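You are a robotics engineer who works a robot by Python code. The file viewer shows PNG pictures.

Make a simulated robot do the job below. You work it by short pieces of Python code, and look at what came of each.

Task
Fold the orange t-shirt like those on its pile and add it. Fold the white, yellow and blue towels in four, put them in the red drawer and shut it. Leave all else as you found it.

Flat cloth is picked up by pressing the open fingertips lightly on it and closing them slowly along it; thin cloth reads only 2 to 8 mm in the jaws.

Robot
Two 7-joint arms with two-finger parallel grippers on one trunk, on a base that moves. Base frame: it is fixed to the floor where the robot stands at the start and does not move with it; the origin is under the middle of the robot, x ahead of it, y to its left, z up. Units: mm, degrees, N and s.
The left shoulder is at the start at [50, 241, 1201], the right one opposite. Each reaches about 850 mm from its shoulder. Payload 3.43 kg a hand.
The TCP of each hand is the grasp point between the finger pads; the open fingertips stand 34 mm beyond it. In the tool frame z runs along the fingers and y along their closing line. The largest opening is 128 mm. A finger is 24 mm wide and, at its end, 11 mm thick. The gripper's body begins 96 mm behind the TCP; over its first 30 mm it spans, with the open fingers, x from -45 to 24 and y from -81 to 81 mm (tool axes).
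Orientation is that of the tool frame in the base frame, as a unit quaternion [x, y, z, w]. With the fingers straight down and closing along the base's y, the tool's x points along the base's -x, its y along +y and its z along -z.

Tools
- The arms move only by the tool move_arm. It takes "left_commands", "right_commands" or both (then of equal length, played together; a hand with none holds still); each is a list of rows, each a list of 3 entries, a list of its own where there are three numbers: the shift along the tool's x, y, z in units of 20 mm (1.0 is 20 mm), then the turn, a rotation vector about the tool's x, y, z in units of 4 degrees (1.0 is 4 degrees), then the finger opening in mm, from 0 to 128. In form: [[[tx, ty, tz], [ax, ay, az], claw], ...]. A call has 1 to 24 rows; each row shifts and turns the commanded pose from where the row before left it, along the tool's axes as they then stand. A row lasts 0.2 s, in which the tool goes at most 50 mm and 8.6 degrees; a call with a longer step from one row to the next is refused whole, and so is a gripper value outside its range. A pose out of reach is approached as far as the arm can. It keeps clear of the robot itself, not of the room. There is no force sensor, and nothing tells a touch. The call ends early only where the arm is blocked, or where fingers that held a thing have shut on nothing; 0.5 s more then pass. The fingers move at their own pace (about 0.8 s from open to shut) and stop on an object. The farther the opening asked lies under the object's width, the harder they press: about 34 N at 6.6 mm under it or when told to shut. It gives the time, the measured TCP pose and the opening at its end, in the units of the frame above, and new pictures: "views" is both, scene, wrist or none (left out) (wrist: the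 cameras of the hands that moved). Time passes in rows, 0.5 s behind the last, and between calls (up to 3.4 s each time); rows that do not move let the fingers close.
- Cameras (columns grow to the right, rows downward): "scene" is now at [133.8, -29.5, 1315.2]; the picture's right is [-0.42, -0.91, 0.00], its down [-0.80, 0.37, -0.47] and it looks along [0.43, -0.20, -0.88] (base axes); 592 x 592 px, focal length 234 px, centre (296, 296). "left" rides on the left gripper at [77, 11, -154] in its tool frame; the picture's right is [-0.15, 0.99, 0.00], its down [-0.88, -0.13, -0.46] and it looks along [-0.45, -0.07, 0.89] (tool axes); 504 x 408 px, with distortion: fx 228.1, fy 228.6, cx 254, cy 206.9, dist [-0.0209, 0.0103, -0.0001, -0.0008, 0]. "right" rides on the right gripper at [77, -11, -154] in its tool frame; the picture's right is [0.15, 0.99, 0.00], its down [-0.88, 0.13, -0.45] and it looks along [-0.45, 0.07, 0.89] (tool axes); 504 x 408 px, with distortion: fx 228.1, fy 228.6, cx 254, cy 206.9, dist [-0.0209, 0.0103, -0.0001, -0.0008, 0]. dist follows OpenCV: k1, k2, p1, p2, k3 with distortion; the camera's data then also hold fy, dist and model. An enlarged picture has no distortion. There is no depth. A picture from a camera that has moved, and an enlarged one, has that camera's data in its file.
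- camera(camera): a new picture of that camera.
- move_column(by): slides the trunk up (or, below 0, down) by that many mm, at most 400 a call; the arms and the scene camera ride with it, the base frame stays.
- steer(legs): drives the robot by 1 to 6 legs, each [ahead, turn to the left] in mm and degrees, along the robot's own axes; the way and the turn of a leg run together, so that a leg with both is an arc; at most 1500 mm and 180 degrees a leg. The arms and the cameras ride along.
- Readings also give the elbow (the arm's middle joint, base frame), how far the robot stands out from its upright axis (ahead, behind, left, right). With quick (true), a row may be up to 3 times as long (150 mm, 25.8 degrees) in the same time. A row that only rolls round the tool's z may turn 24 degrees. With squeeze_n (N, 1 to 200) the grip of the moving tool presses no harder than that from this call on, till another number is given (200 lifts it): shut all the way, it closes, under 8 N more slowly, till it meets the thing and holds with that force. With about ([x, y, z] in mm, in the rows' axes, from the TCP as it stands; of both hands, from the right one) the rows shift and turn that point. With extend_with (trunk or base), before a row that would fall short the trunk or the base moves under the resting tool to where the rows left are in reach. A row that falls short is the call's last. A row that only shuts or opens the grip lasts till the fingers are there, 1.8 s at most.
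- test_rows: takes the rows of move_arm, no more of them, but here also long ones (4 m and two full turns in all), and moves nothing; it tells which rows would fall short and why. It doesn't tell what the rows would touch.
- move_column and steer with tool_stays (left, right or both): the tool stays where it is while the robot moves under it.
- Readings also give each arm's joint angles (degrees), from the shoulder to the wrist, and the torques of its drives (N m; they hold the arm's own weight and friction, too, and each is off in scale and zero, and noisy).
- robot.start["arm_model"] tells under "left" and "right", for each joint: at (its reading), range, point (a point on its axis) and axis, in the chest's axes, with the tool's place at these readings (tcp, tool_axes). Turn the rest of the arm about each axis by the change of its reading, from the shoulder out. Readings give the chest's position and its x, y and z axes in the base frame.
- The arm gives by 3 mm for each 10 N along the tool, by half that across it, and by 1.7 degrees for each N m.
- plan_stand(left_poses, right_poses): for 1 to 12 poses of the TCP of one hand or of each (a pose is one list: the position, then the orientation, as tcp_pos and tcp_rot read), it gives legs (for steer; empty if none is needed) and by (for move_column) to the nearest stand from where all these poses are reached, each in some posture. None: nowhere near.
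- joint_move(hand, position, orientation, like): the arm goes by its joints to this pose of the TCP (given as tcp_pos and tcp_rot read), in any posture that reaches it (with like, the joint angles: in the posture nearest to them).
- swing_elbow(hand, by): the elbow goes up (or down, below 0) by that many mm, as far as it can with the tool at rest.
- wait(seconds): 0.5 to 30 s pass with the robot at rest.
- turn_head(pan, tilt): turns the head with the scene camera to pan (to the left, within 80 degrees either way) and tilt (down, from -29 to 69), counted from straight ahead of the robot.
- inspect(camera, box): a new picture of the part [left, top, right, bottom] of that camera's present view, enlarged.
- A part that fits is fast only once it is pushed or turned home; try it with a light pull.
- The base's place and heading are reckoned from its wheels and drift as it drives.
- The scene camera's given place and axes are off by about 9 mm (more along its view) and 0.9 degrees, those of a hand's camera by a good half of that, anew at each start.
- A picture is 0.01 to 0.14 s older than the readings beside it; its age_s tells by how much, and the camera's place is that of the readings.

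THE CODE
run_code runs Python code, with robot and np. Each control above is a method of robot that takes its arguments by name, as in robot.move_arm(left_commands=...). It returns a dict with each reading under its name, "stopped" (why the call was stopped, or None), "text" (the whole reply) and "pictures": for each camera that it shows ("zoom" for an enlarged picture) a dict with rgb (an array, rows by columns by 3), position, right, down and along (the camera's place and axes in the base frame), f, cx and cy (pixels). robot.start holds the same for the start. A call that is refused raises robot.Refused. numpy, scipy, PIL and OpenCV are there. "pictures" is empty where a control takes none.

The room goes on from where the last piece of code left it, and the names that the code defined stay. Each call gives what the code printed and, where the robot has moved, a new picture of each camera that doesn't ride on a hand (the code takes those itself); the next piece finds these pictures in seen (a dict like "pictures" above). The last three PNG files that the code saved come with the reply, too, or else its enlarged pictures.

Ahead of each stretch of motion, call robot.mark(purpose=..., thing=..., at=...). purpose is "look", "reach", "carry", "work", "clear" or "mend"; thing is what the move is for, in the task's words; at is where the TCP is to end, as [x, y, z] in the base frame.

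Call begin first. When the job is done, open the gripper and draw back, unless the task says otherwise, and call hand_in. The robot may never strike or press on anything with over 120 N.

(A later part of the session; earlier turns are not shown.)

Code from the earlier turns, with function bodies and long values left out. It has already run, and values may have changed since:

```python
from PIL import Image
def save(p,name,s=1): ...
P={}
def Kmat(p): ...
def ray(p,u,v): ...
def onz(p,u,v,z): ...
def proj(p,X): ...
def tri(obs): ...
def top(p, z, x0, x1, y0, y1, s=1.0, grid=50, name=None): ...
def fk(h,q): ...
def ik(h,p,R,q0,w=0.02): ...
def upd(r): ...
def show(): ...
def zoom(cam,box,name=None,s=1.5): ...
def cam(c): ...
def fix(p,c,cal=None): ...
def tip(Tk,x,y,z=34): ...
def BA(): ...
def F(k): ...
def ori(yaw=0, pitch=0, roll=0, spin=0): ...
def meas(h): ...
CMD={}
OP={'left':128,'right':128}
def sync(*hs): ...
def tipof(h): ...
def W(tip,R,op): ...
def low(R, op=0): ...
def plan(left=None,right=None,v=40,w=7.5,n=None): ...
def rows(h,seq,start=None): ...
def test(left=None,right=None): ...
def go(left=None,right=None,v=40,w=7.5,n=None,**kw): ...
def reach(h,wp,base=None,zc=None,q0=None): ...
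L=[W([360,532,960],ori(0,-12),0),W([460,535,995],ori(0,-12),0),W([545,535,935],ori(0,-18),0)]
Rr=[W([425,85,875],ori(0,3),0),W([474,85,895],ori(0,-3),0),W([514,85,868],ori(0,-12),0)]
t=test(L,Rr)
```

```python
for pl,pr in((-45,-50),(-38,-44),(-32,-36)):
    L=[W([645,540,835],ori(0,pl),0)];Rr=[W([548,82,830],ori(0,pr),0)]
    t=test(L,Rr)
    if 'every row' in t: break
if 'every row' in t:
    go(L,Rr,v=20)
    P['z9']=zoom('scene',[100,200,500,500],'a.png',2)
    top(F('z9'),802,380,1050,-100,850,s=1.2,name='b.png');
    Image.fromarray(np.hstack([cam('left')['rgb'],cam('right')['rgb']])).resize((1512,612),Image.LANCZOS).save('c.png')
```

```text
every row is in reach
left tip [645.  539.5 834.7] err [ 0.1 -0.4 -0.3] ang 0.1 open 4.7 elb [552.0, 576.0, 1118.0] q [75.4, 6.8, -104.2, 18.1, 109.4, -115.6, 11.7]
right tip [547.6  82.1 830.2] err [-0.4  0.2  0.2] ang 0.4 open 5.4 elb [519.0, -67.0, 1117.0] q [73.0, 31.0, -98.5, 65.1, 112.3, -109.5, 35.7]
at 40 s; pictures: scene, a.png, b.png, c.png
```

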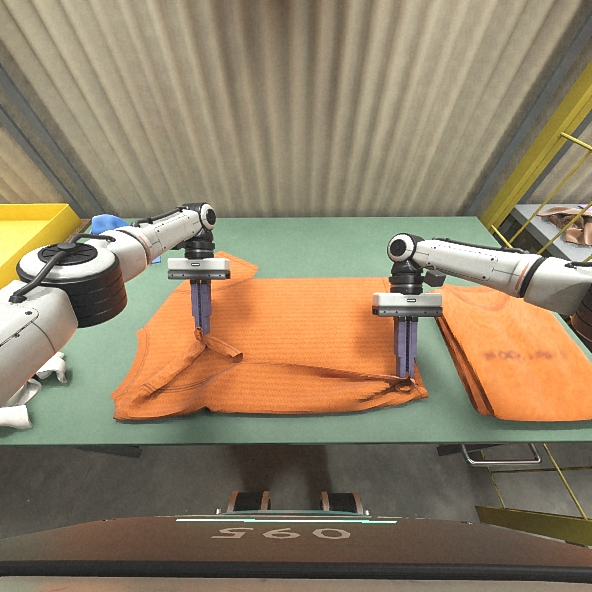

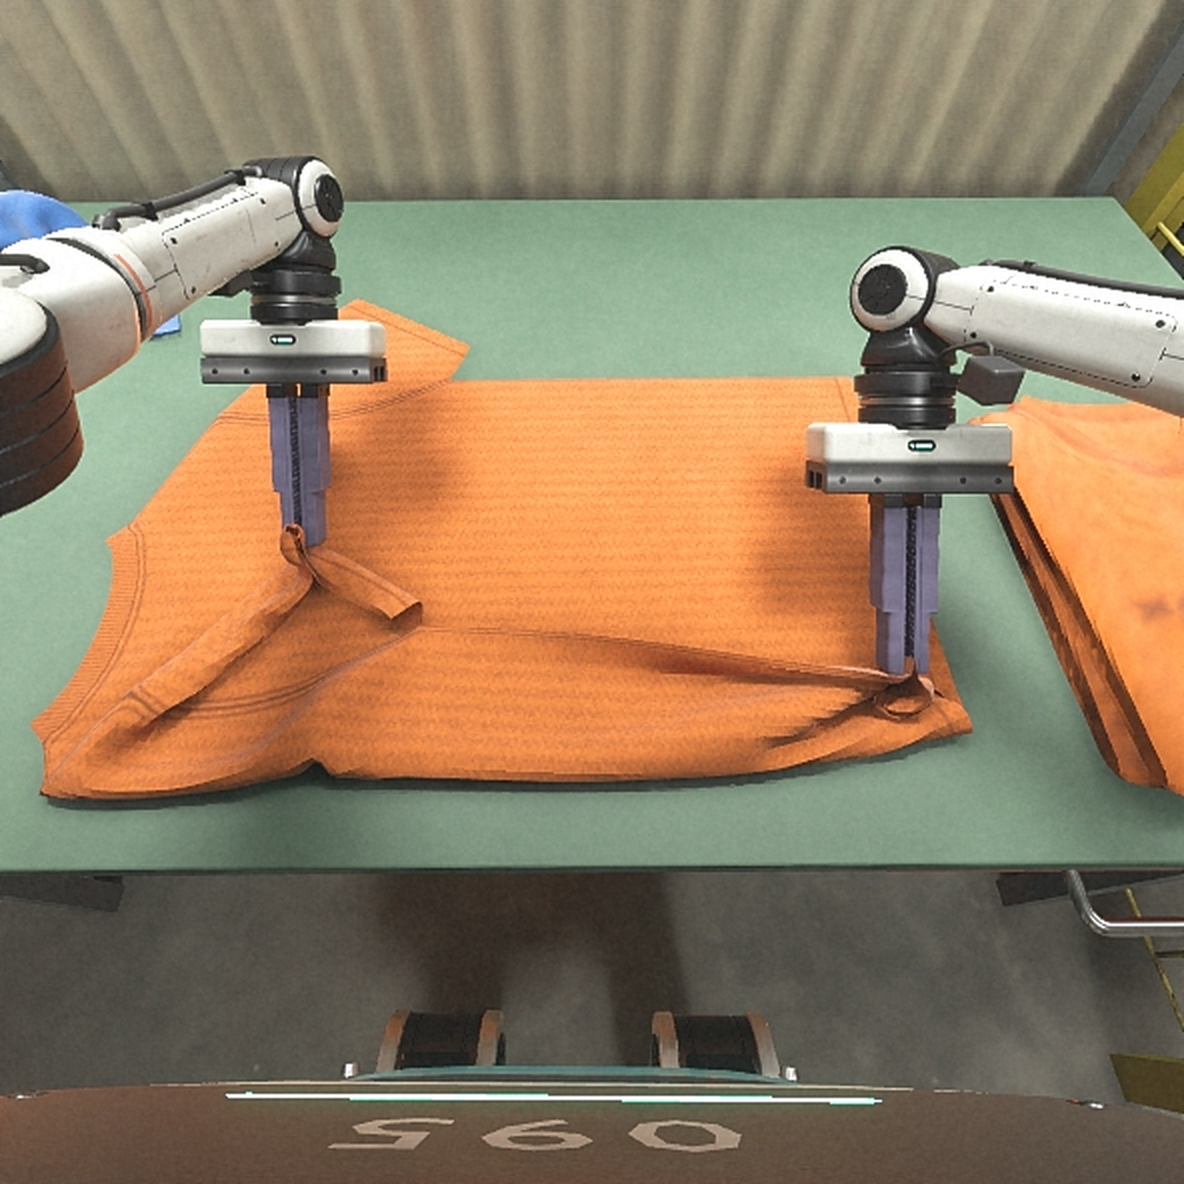

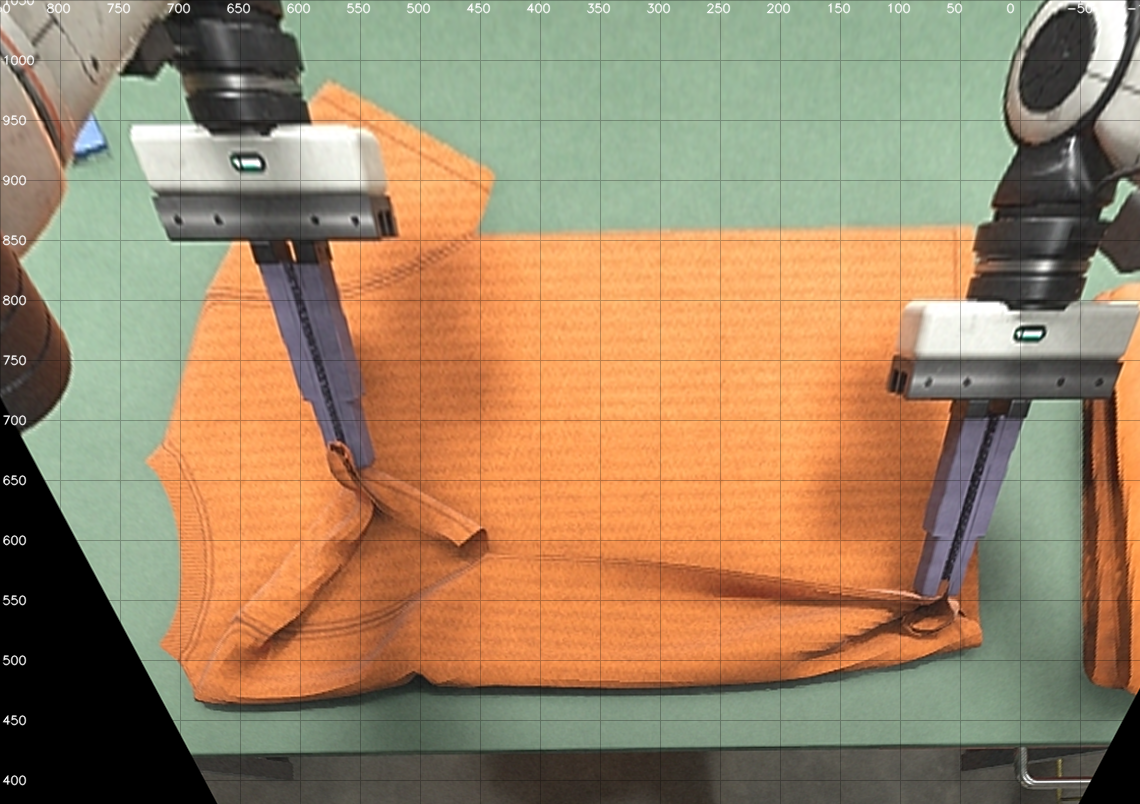

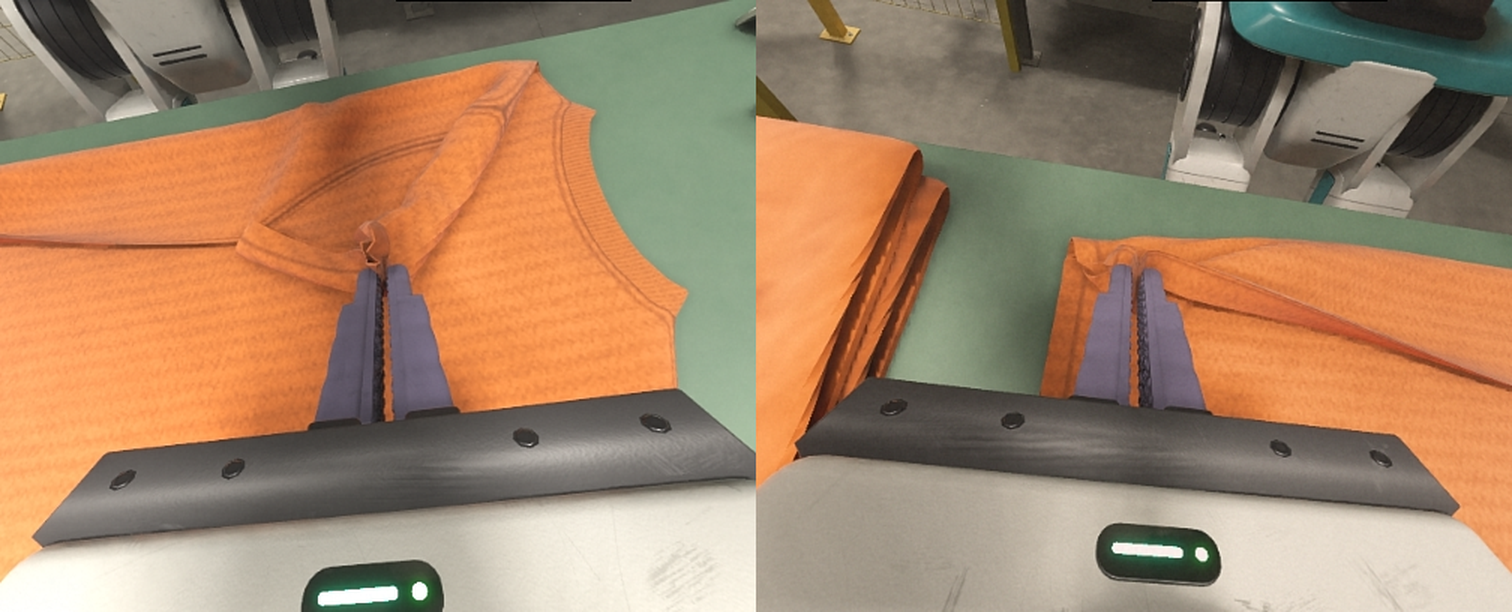

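```python
zoom('scene',[355,335,440,420],'a.png',2);zoom('scene',[150,310,260,420],'b.png',2);zoom('right',[180,130,320,243],'c.png',2);
```

```text
at 40 s; pictures: a.png, b.png, c.png
```

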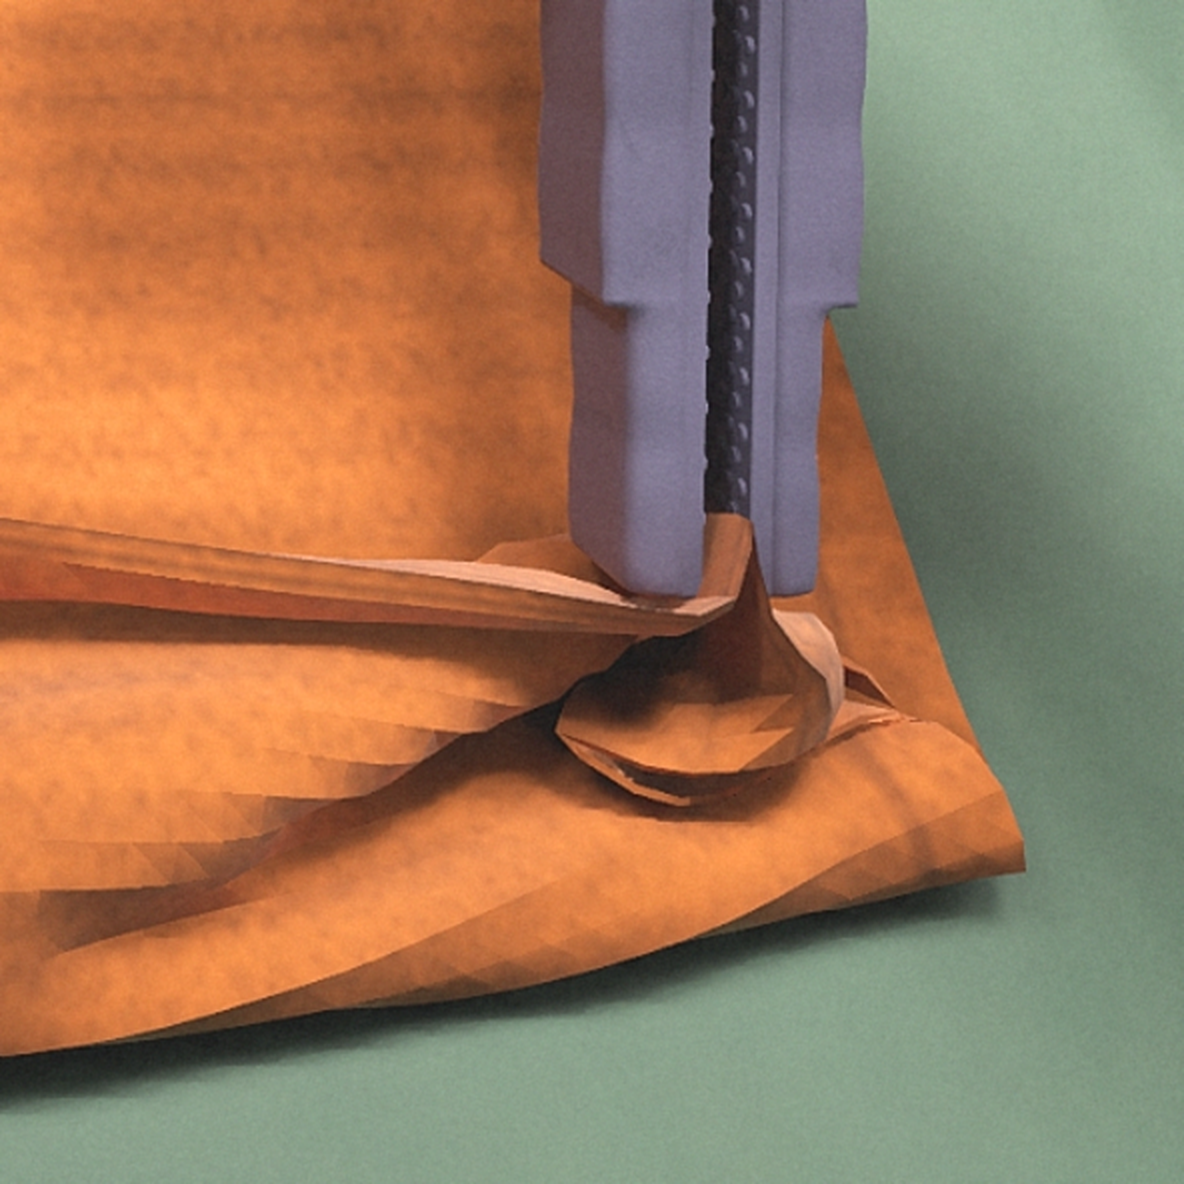

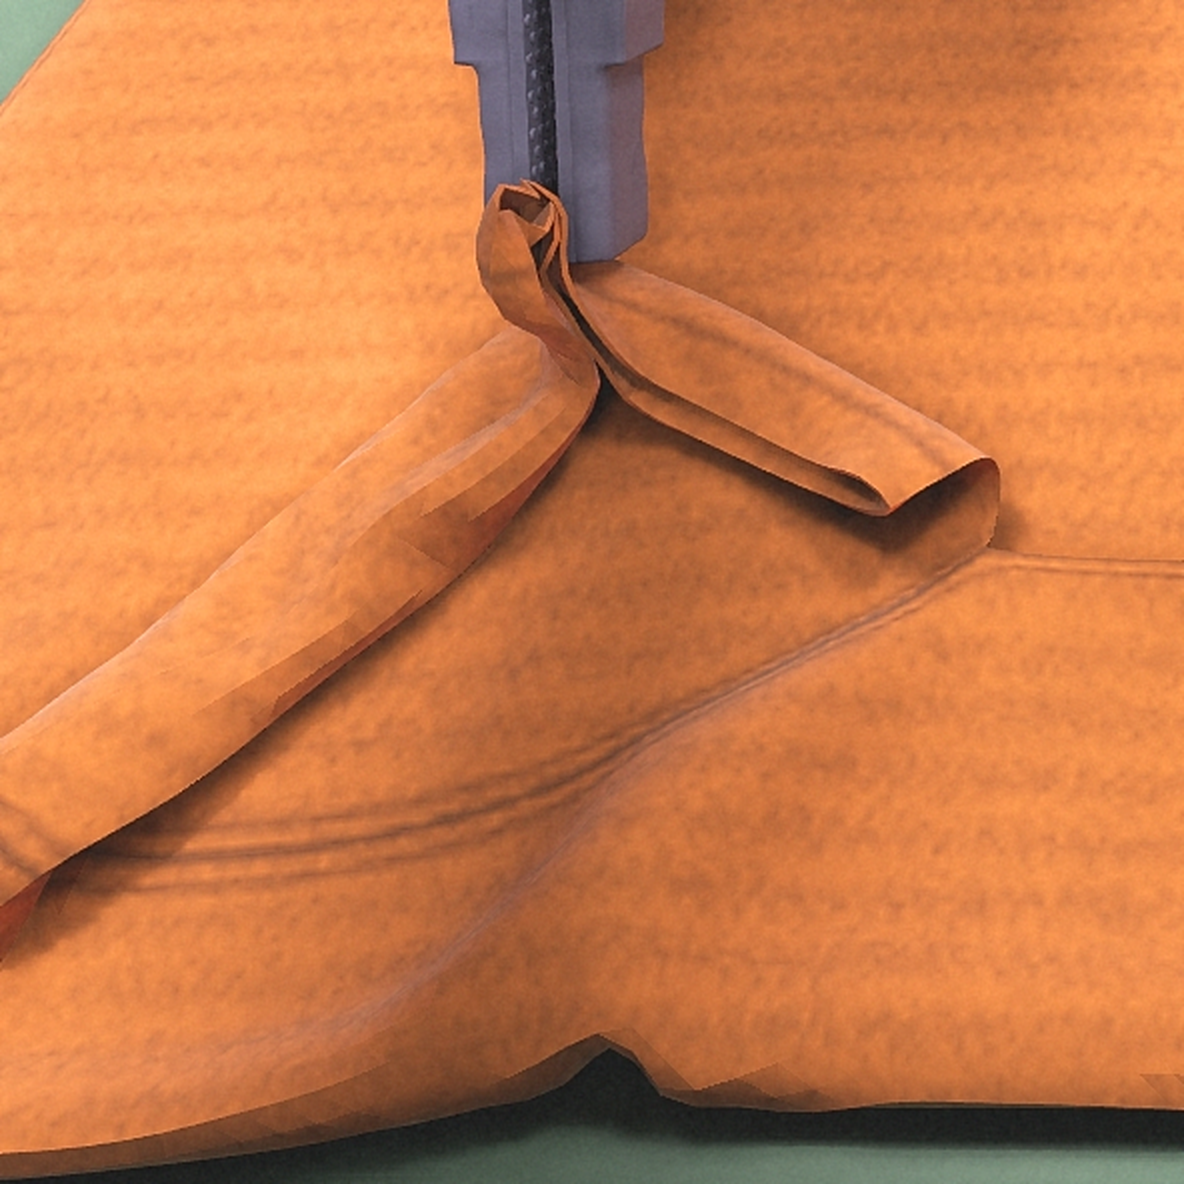

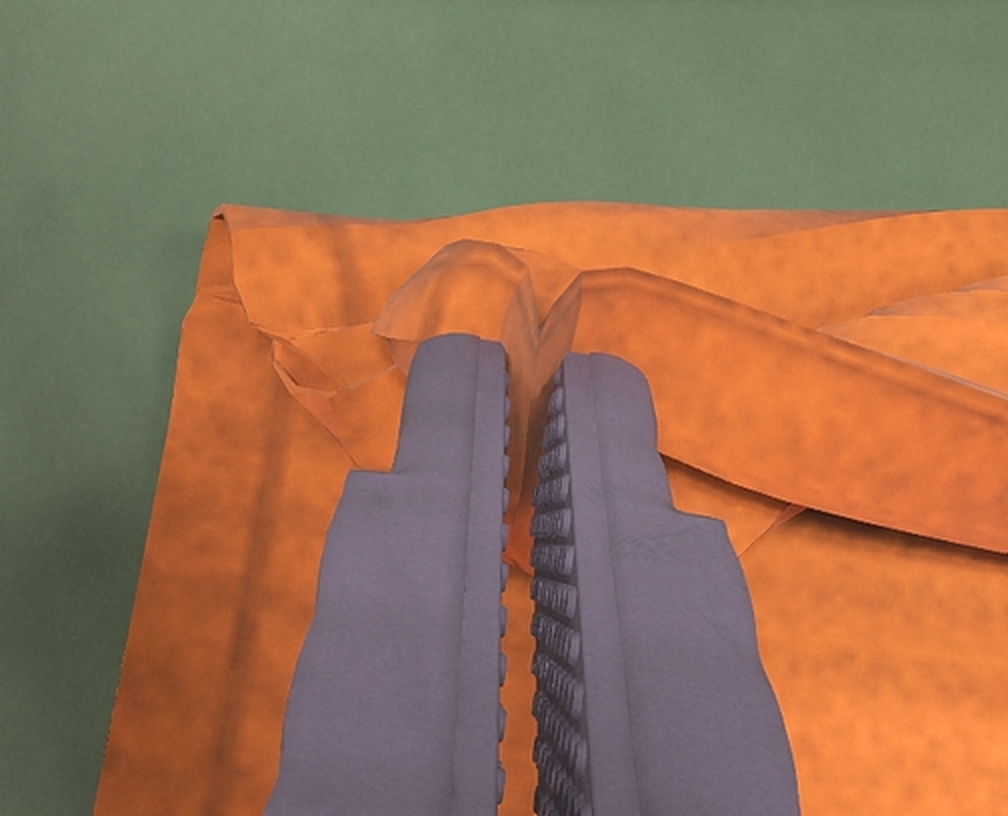

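```python
for pr in(-62,-58,-54):
    Rr=[W([532,76,828],ori(0,pr),0)]
    t=test(None,Rr)
    if 'every row' in t: break
pl=CMD['left'];Rl=pl[1];tl=pl[0]+Rl.apply([0,0,34])
go([W(tl+[0,0,-5],Rl,0)],Rr,v=12)
robot.mark(purpose='clear',thing='orange t-shirt',at=[680,545,920])
go([W(tl+[0,0,-5],Rl,45),W(tl+[25,0,55],ori(0,-25),50)],[W([532,76,828],ori(0,pr),45),W([585,76,880],ori(0,-35),50)],n=[3,1])
P['z10']=zoom('scene',[100,200,500,500],'a.png',2)
top(F('z10'),802,380,1050,-100,850,s=1.2,name='b.png');
```

```text
every row is in reach
left tip [645.3 540.6 830.2] err [0.3 0.6 0.3] ang 0.1 open 4.7 elb [552.0, 570.0, 1114.0] q [74.8, 5.7, -104.5, 15.6, 109.0, -115.5, 10.3]
right tip [532.1  75.9 827.9] err [ 0.1 -0.1 -0.1] ang 0.3 open 5.4 elb [534.0, -28.0, 1108.0] q [73.0, 23.1, -110.9, 49.6, 123.1, -115.1, 26.3]
left tip [670.  540.2 890.1] err [-0.1  0.1  0.1] ang 0.2 open 50.8 elb [532.0, 694.0, 1192.0] q [88.9, 29.6, -101.4, 65.6, 108.3, -99.2, 35.2]
right tip [584.7  75.9 880.3] err [-0.3 -0.1  0.3] ang 0.1 open 50.4 elb [512.0, -101.0, 1188.0] q [88.2, 38.2, -105.7, 79.7, 114.4, -99.9, 40.4]
at 49 s; pictures: scene, a.png, b.png
```

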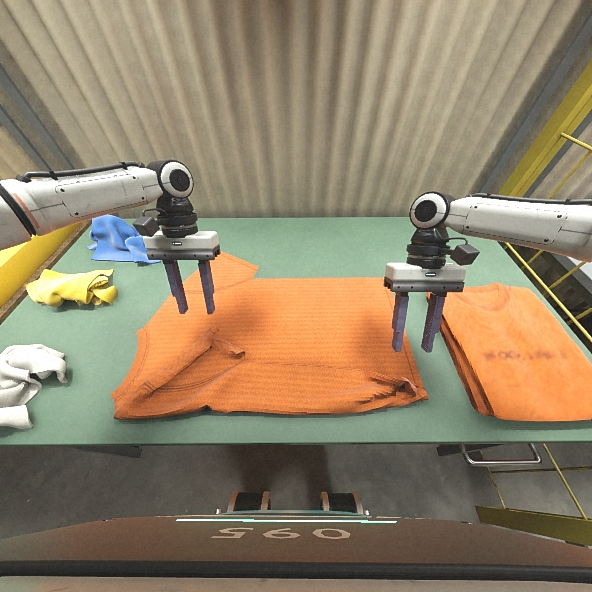

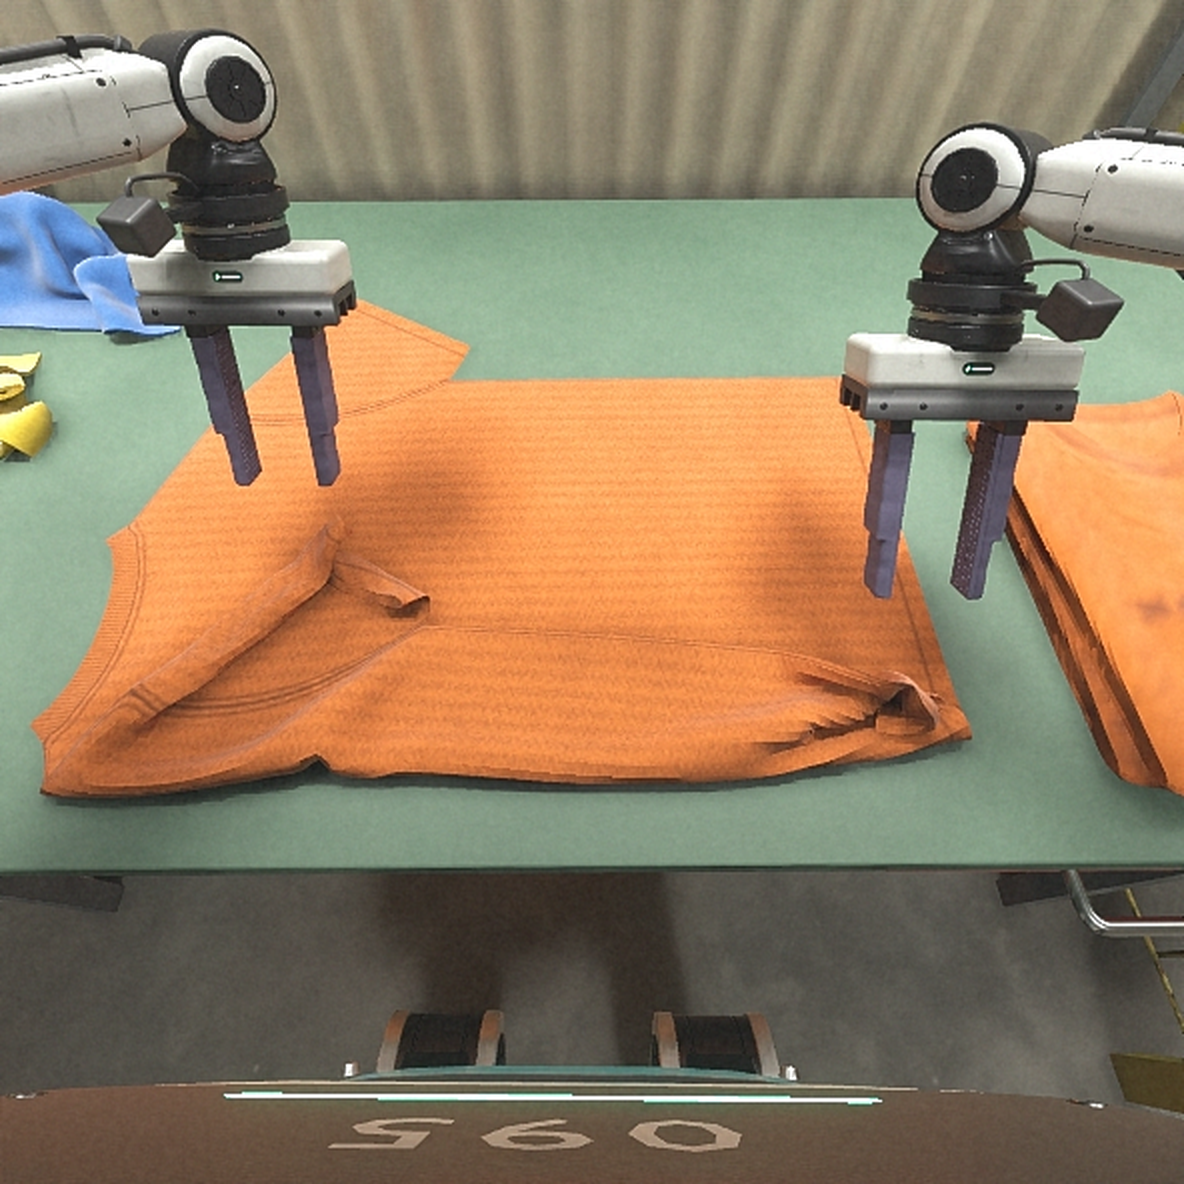

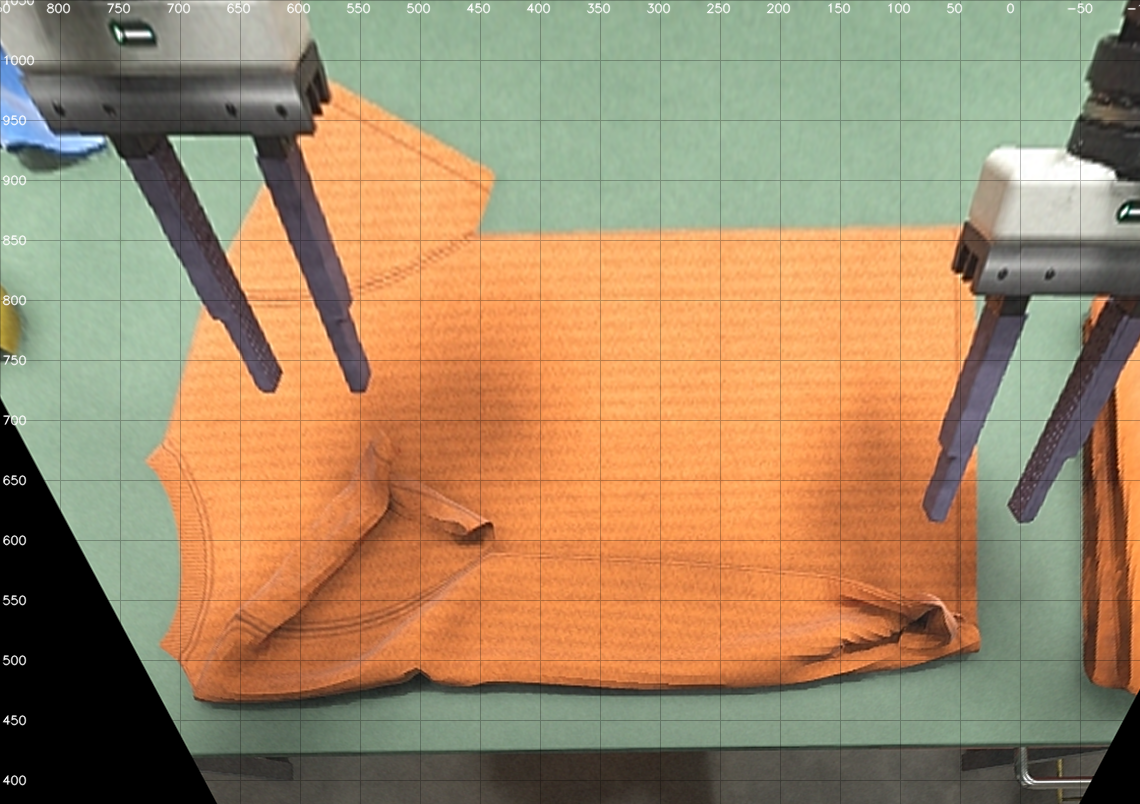

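```python
P['za']=zoom('scene',[345,345,440,440],'a.png',2);zoom('scene',[140,310,260,430],'b.png',2);P['ra']=zoom('right',[180,100,360,245],'c.png',2);
```

```text
at 49 s; pictures: a.png, b.png, c.png
```

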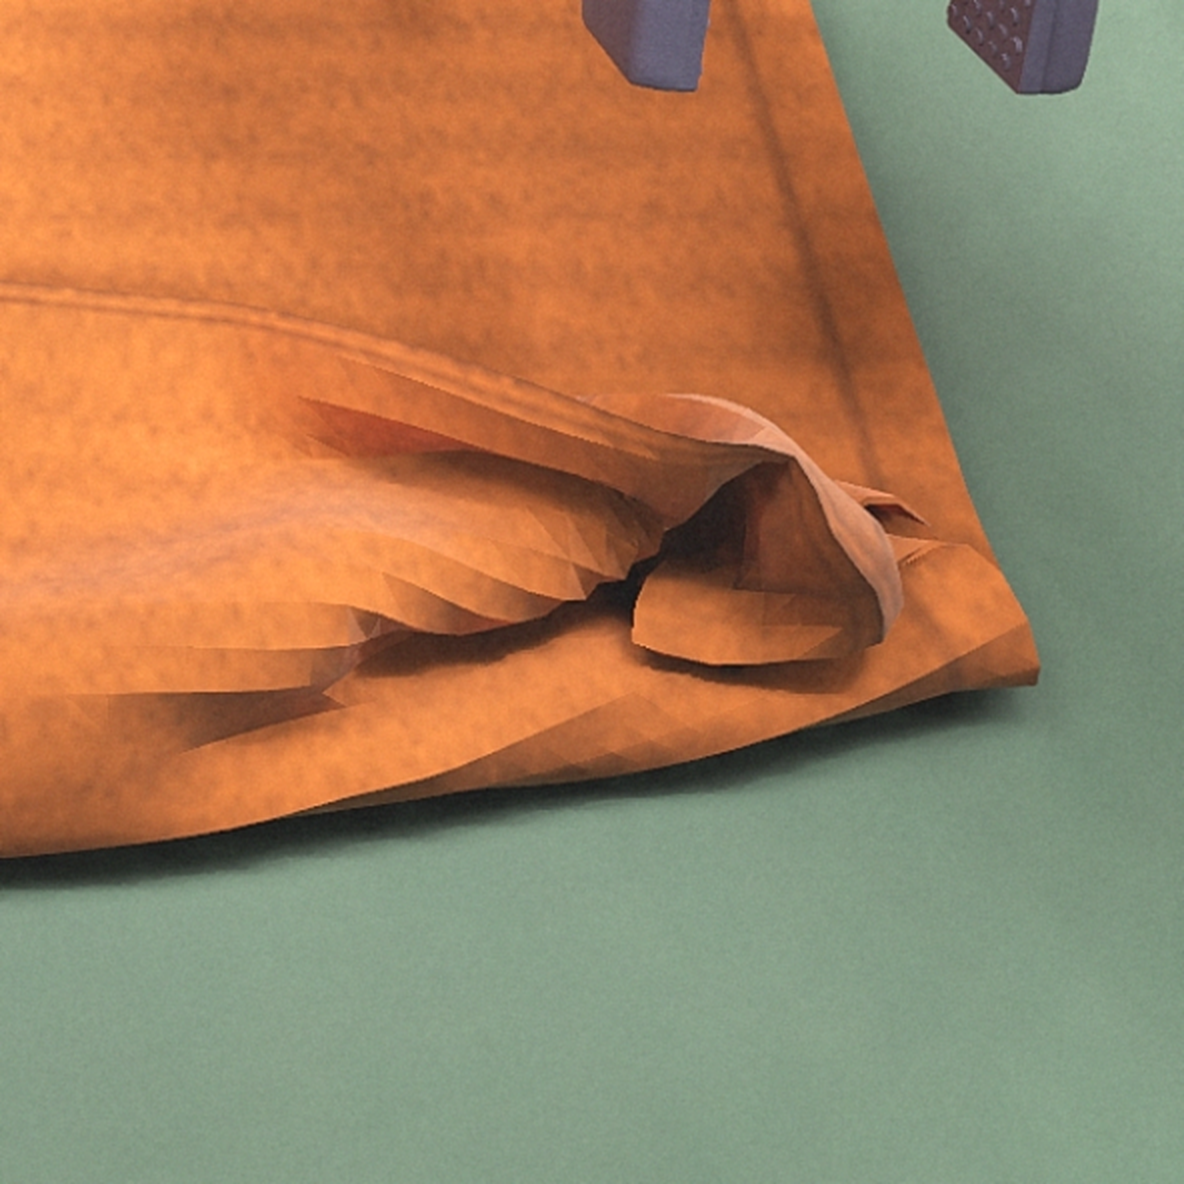

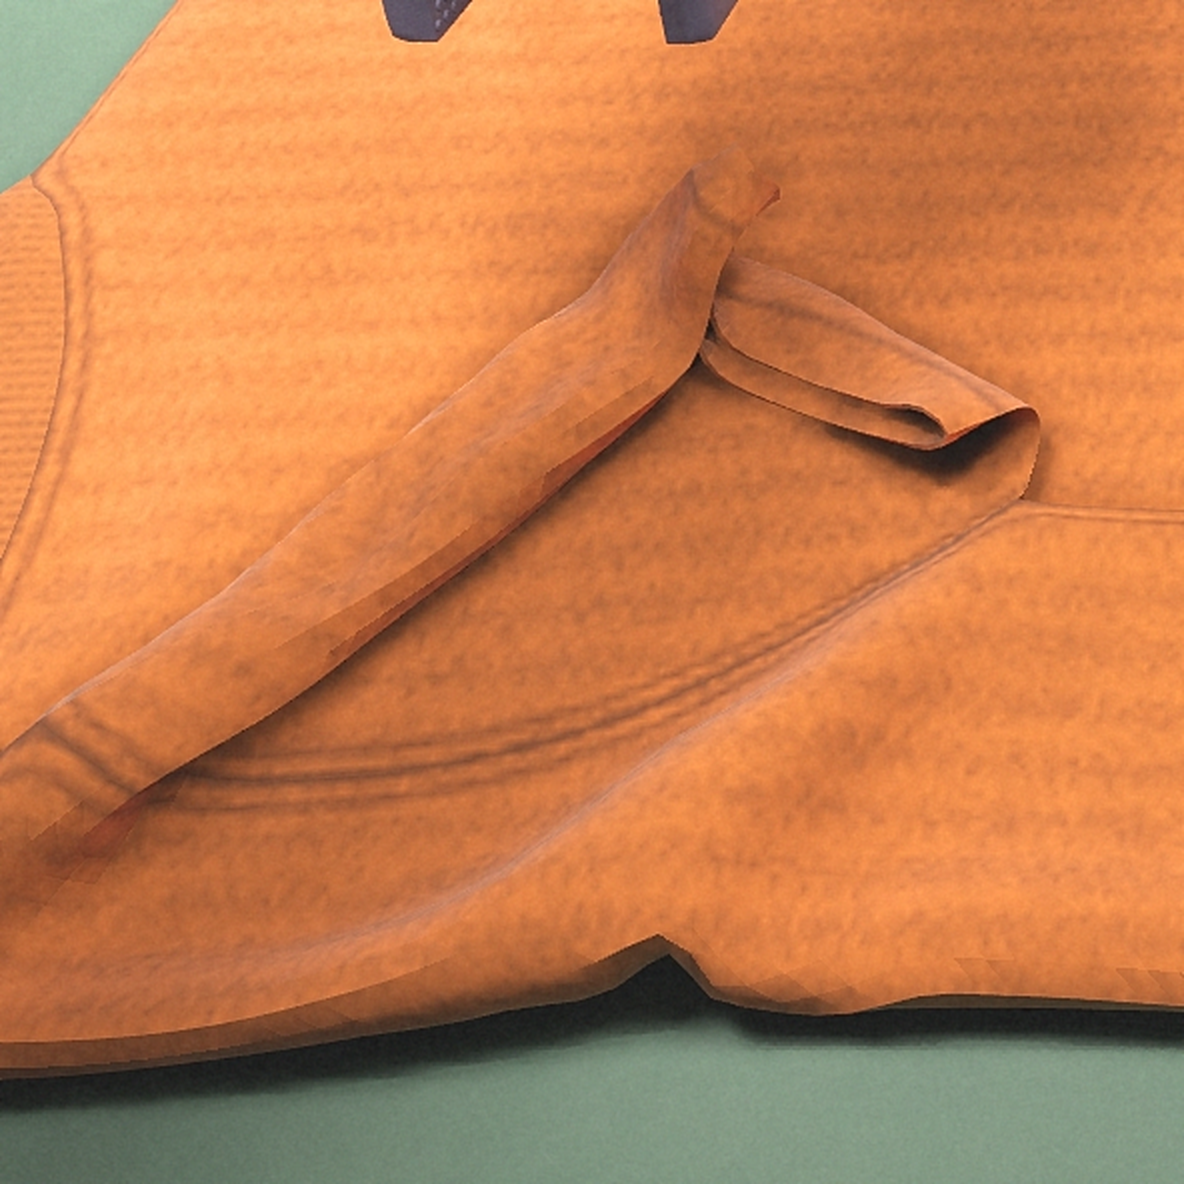

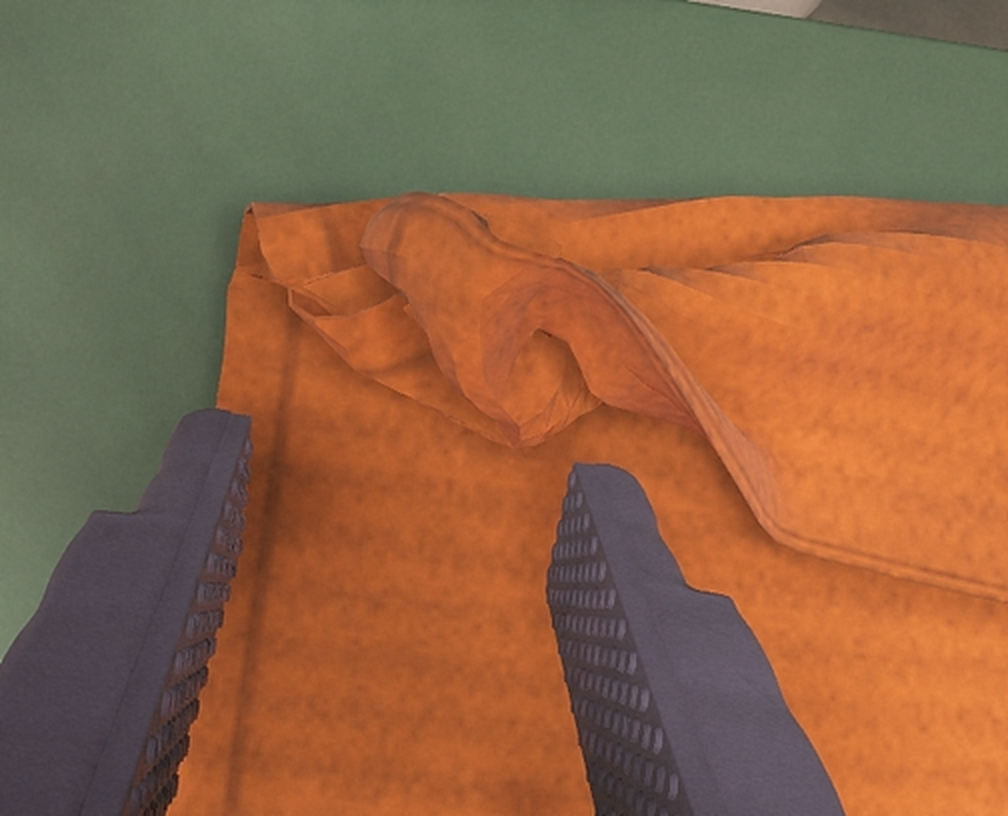

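```python
def epi(ka,uv,kb,zs=range(800,850,5),s=2):
    return [(z,np.round(onz(F(ka),uv[0]/s,uv[1]/s,z)[:2]).tolist(),np.round(proj(F(kb),onz(F(ka),uv[0]/s,uv[1]/s,z))[0]*s).tolist()) for z in zs]
for uv in[(790,458),(634,642),(885,640),(690,395),(1038,683)]:
    print(uv); print(epi('za',uv,'ra'))
```

```text
(790, 458)
[(800, [545.0, 65.0], [348.0, 404.0]), (805, [543.0, 67.0], [360.0, 391.0]), (810, [542.0, 69.0], [373.0, 379.0]), (815, [540.0, 72.0], [386.0, 366.0]), (820, [538.0, 74.0], [399.0, 353.0]), (825, [537.0, 76.0], [413.0, 339.0]), (830, [535.0, 79.0], [427.0, 324.0]), (835, [533.0, 81.0], [442.0, 310.0]), (840, [531.0, 83.0], [457.0, 294.0]), (845, [530.0, 86.0], [473.0, 278.0])]
(634, 642)
[(800, [513.0, 101.0], [519.0, 295.0]), (805, [512.0, 103.0], [531.0, 282.0]), (810, [511.0, 105.0], [545.0, 269.0]), (815, [509.0, 107.0], [558.0, 256.0]), (820, [508.0, 109.0], [572.0, 242.0]), (825, [506.0, 111.0], [587.0, 228.0]), (830, [505.0, 113.0], [602.0, 213.0]), (835, [504.0, 115.0], [618.0, 198.0]), (840, [502.0, 117.0], [634.0, 182.0]), (845, [501.0, 119.0], [651.0, 165.0])]
(885, 640)
[(800, [514.0, 57.0], [334.0, 270.0]), (805, [513.0, 60.0], [346.0, 257.0]), (810, [511.0, 62.0], [358.0, 244.0]), (815, [510.0, 65.0], [370.0, 230.0]), (820, [508.0, 67.0], [383.0, 216.0]), (825, [507.0, 69.0], [397.0, 201.0]), (830, [506.0, 72.0], [411.0, 186.0]), (835, [504.0, 74.0], [425.0, 171.0]), (840, [503.0, 77.0], [440.0, 154.0]), (845, [501.0, 79.0], [455.0, 138.0])]
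(690, 395)
[(800, [556.0, 80.0], [407.0, 460.0]), (805, [554.0, 82.0], [419.0, 448.0]), (810, [553.0, 84.0], [432.0, 436.0]), (815, [551.0, 86.0], [445.0, 424.0]), (820, [549.0, 88.0], [459.0, 411.0]), (825, [547.0, 91.0], [473.0, 397.0]), (830, [545.0, 93.0], [488.0, 383.0]), (835, [544.0, 95.0], [503.0, 369.0]), (840, [542.0, 97.0], [519.0, 354.0]), (845, [540.0, 99.0], [535.0, 338.0])]
(1038, 683)
[(800, [507.0, 34.0], [234.0, 226.0]), (805, [506.0, 36.0], [246.0, 213.0]), (810, [504.0, 39.0], [257.0, 200.0]), (815, [503.0, 41.0], [269.0, 186.0]), (820, [502.0, 44.0], [281.0, 171.0]), (825, [500.0, 47.0], [294.0, 156.0]), (830, [499.0, 49.0], [307.0, 141.0]), (835, [498.0, 52.0], [321.0, 125.0]), (840, [496.0, 55.0], [335.0, 108.0]), (845, [495.0, 57.0], [350.0, 91.0])]
at 49 s; pictures: none, as the robot has not moved
```

```python
robot.mark(purpose='mend',thing='orange t-shirt: rolled hem corner',at=[490,85,905])
go([W([790,555,900],ori(0,10),36),W([940,565,850],ori(0,32),36)],[W([540,82,890],ori(0,-8),50),W([497,85,872],ori(0,15),56)])
P['rb']=zoom('right',[170,110,340,247],'a.png',2);P['zb']=zoom('scene',[345,345,440,440],'b.png',2);P['lb']=cam('left');save(P['lb'],'c.png',2)
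```

```text
left tip [902.4 562.5 863.1] err [-34.7  -2.5  14.8] ang 5.7 open 35.6 elb [527.0, 702.0, 1180.0] q [85.9, 31.2, -102.5, 64.2, 75.9, -54.0, 40.4]
right tip [511.6  84.2 877.4] err [19.  -0.7  6.3] ang 7.5 open 54.4 elb [402.0, -199.0, 1208.0] q [94.5, 65.7, -110.8, 143.6, 70.0, -77.5, 80.7]
!! ended short:  ints allow a turn about the tool's z of: [210.0, -130.0]
right joints allow a turn about the tool's z of: [90.0, -260.0]
trunk travel left (down, up): [-372.0, 29.0]
robot x, y, heading: [203.3, 315.4, 0.1]
stands out: [710.0, 280.0, 450.0, 580.0]
chest position: [204.7, 315.7, 1204.0]
chest axes: [[1.0, 0.0044, -0.0002], [-0.0044, 1.0, -0.0001], [0.0002, 0.0001, 1.0]]
head pan, tilt: [-0.1, 52.1]
Traceback (most recent call last):
  File "code27", line 3, in <module>
    go([W([790,555,900],ori(0,10),36),W([940,565,850],ori(0,32),36)],[W([540,82,890],ori(0,-8),50),W([497,85,872],ori(0,15),56)])
    ~~^^^^^^^^^^^^^^^^^^^^^^^^^^^^^^^^^^^^^^^^^^^^^^^^^^^^^^^^^^^^^^^^^^^^^^^^^^^^^^^^^^^^^^^^^^^^^^^^^^^^^^^^^^^^^^^^^^^^^^^^^^^
  File "code14", line 54, in go
    print('!! ended short:',r['text'].split('time_s')[0], r['text'][-400:]); sync(*seq.keys()); raise RuntimeError('short')
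                                                                                                ^^^^^^^^^^^^^^^^^^^^^^^^^^^
RuntimeError: short
at 51 s; pictures: scene
```

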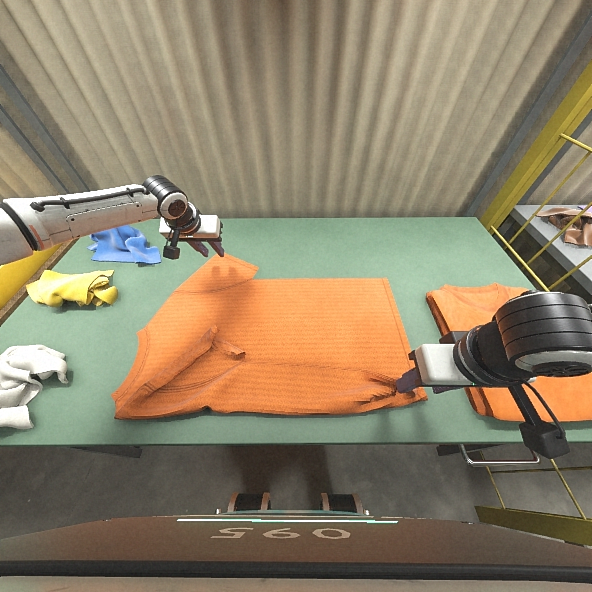

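```python
_go=go
def go(left=None,right=None,v=40,w=7.5,n=None,check=True,**kw):
    if check:
        seq=plan(left,right,v,w,n);N=len(next(iter(seq.values())));st=int(np.ceil(N/24))
        idx=sorted(set(list(range(N-1,-1,-st))))
        t=robot.test_rows(**{h+'_commands':rows(h,[s[i] for i in idx]) for h,s in seq.items()})['text']
        if 'every row is in reach' not in t: print('NOT MOVED (%d rows):'%len(idx),t); raise RuntimeError('unreachable')
    return _go(left,right,v,w,n,**kw)
OP['left']=36;OP['right']=56;show()
P['rb']=zoom('right',[170,130,340,267],'a.png',2);P['zb']=zoom('scene',[345,345,440,440],'b.png',2);P['lb']=cam('left');save(P['lb'],'c.png',2)
```

```text
t 50.6 base [203.3, 315.4, 0.1] chest [204.7, 315.7, 1204.0] out [710.0, 280.0, 450.0, 580.0]
left [887.3, 562.5, 893.6] [-0.001, 0.974, 0.0, 0.228] 35.6 q [85.9, 31.2, -102.5, 64.2, 75.9, -54.0, 40.4] elb [527.0, 702.0, 1180.0]
right [507.2, 84.3, 911.1] [0.0, 0.998, -0.001, 0.065] 54.4 q [94.5, 65.7, -110.8, 143.6, 70.0, -77.5, 80.7] elb [402.0, -199.0, 1208.0]
at 51 s; pictures: a.png, b.png, c.png
```

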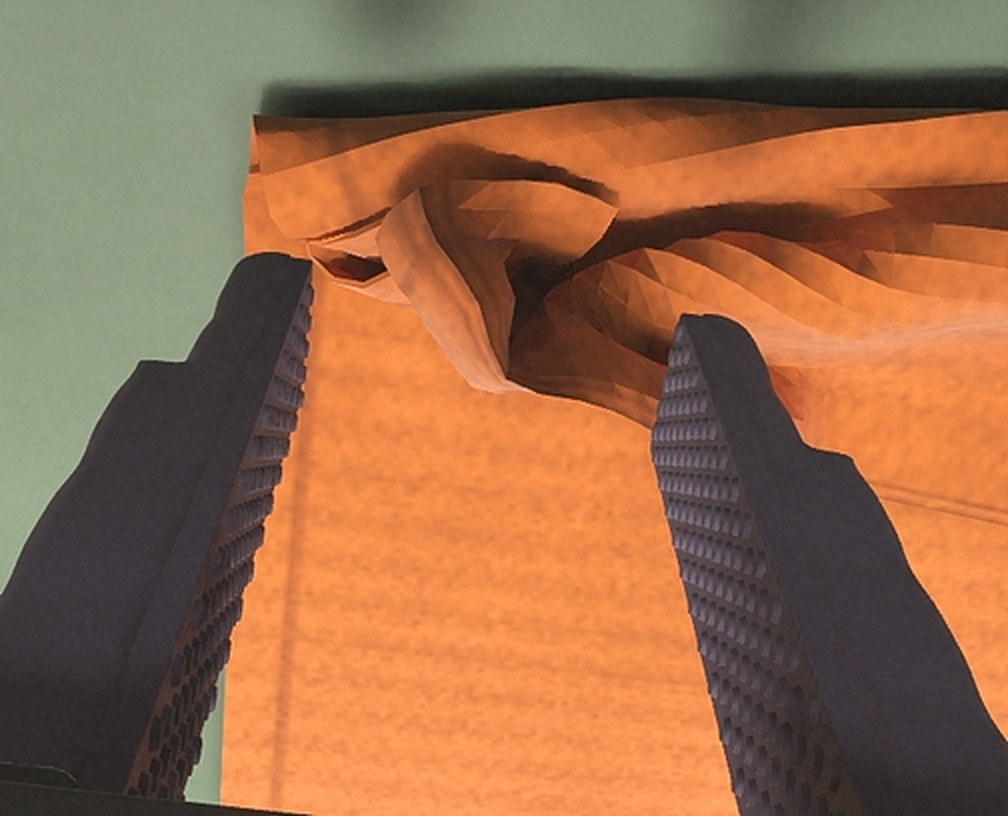

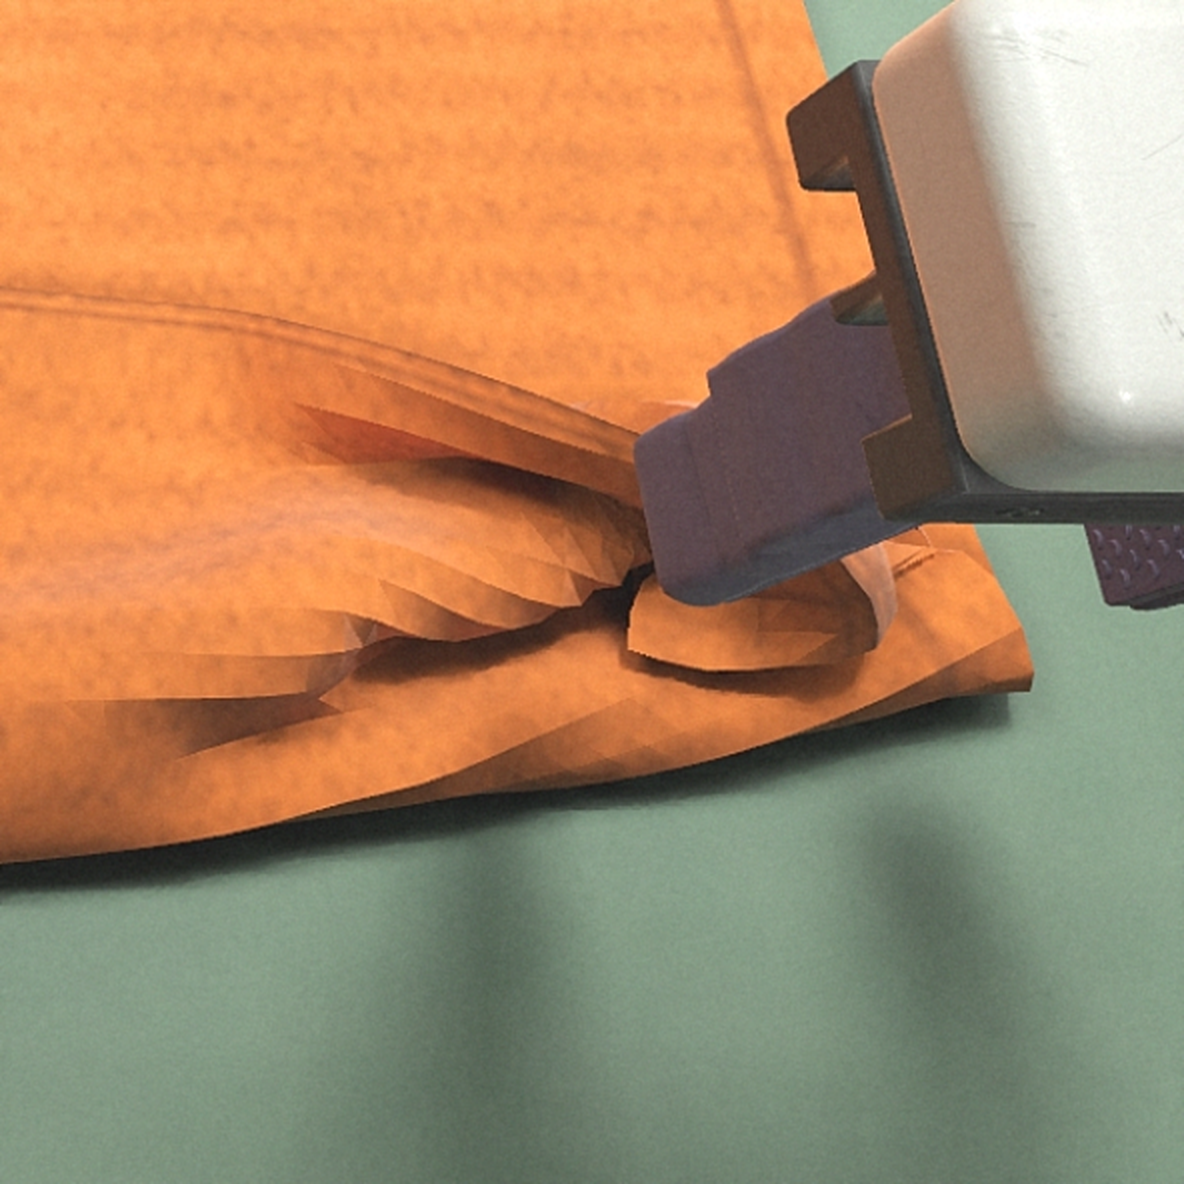

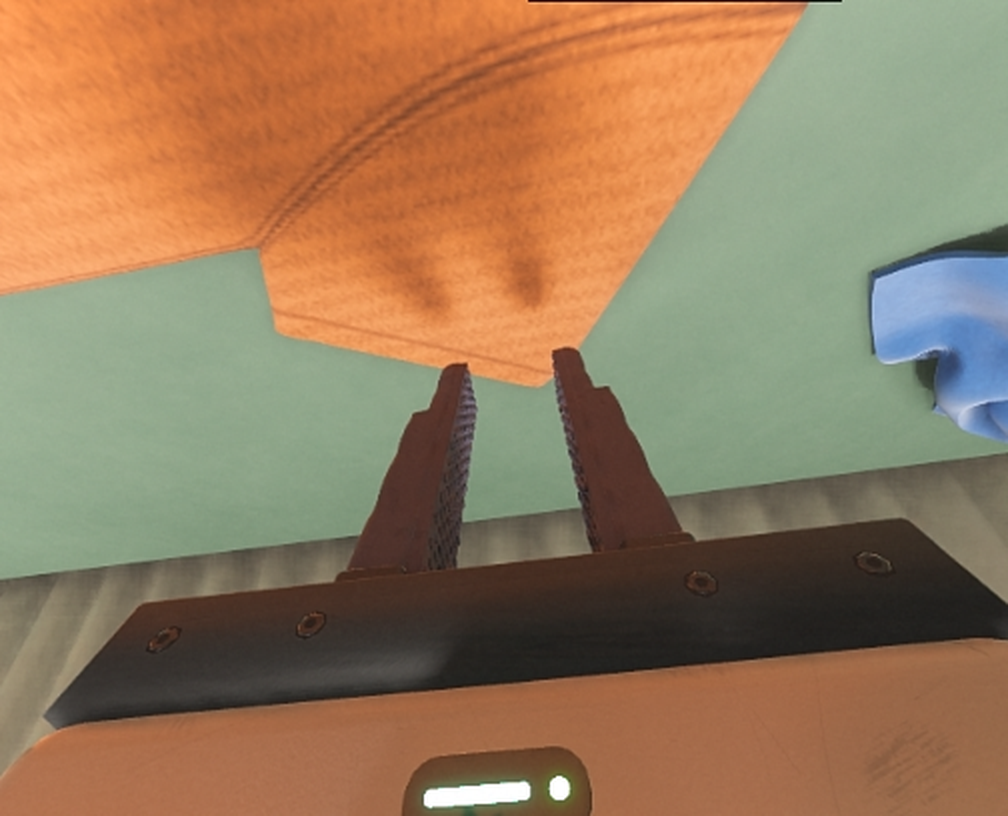

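```python
def T2(*a): 
    X,e=tri([(F(k),u/2,v/2) for k,u,v in a]); return X,e
print('tip',T2(('za',634,642),('rb',617,207)))
print('bend',T2(('za',885,640),('rb',420,188),('ra',405,195)))
print('apex',T2(('za',790,458),('rb',507,378)))
print('foldcorner',T2(('za',1038,683),('rb',253,115),('ra',252,205)))
print('rim2',T2(('za',600,402),('rb',650,425)))
```

```text
tip (array([509. , 107.4, 817.2]), [0.4, 0.4])
bend (array([506.5,  70.6, 827.7]), [0.3, 0.6, 0.4])
apex (array([527.2,  89.8, 854.5]), [0.6, 0.6])
foldcorner (array([505.2,  37.4, 808.2]), [0.5, 0.8, 0.3])
rim2 (array([536.5, 116.9, 850.2]), [0.4, 0.4])
at 51 s; pictures: none, as the robot has not moved
```

```python
robot.mark(purpose='mend',thing='orange t-shirt: rolled hem corner',at=[505,74,857])
go(None,[W([507,74,860],ori(0,5),32),W([508,74,823],ori(0,5),30),W([508,74,823],ori(0,5),0)],v=15,n=[1,1,4])
zoom('right',[170,130,340,267],'a.png',2);
```

```text
right tip [507.1  73.5 823.8] err [-0.9 -0.7  0.8] ang 0.4 open 2.2 elb [398.0, -201.0, 1187.0] q [86.7, 66.1, -114.7, 138.6, 62.5, -71.6, 78.0]
at 58 s; pictures: scene, a.png
```

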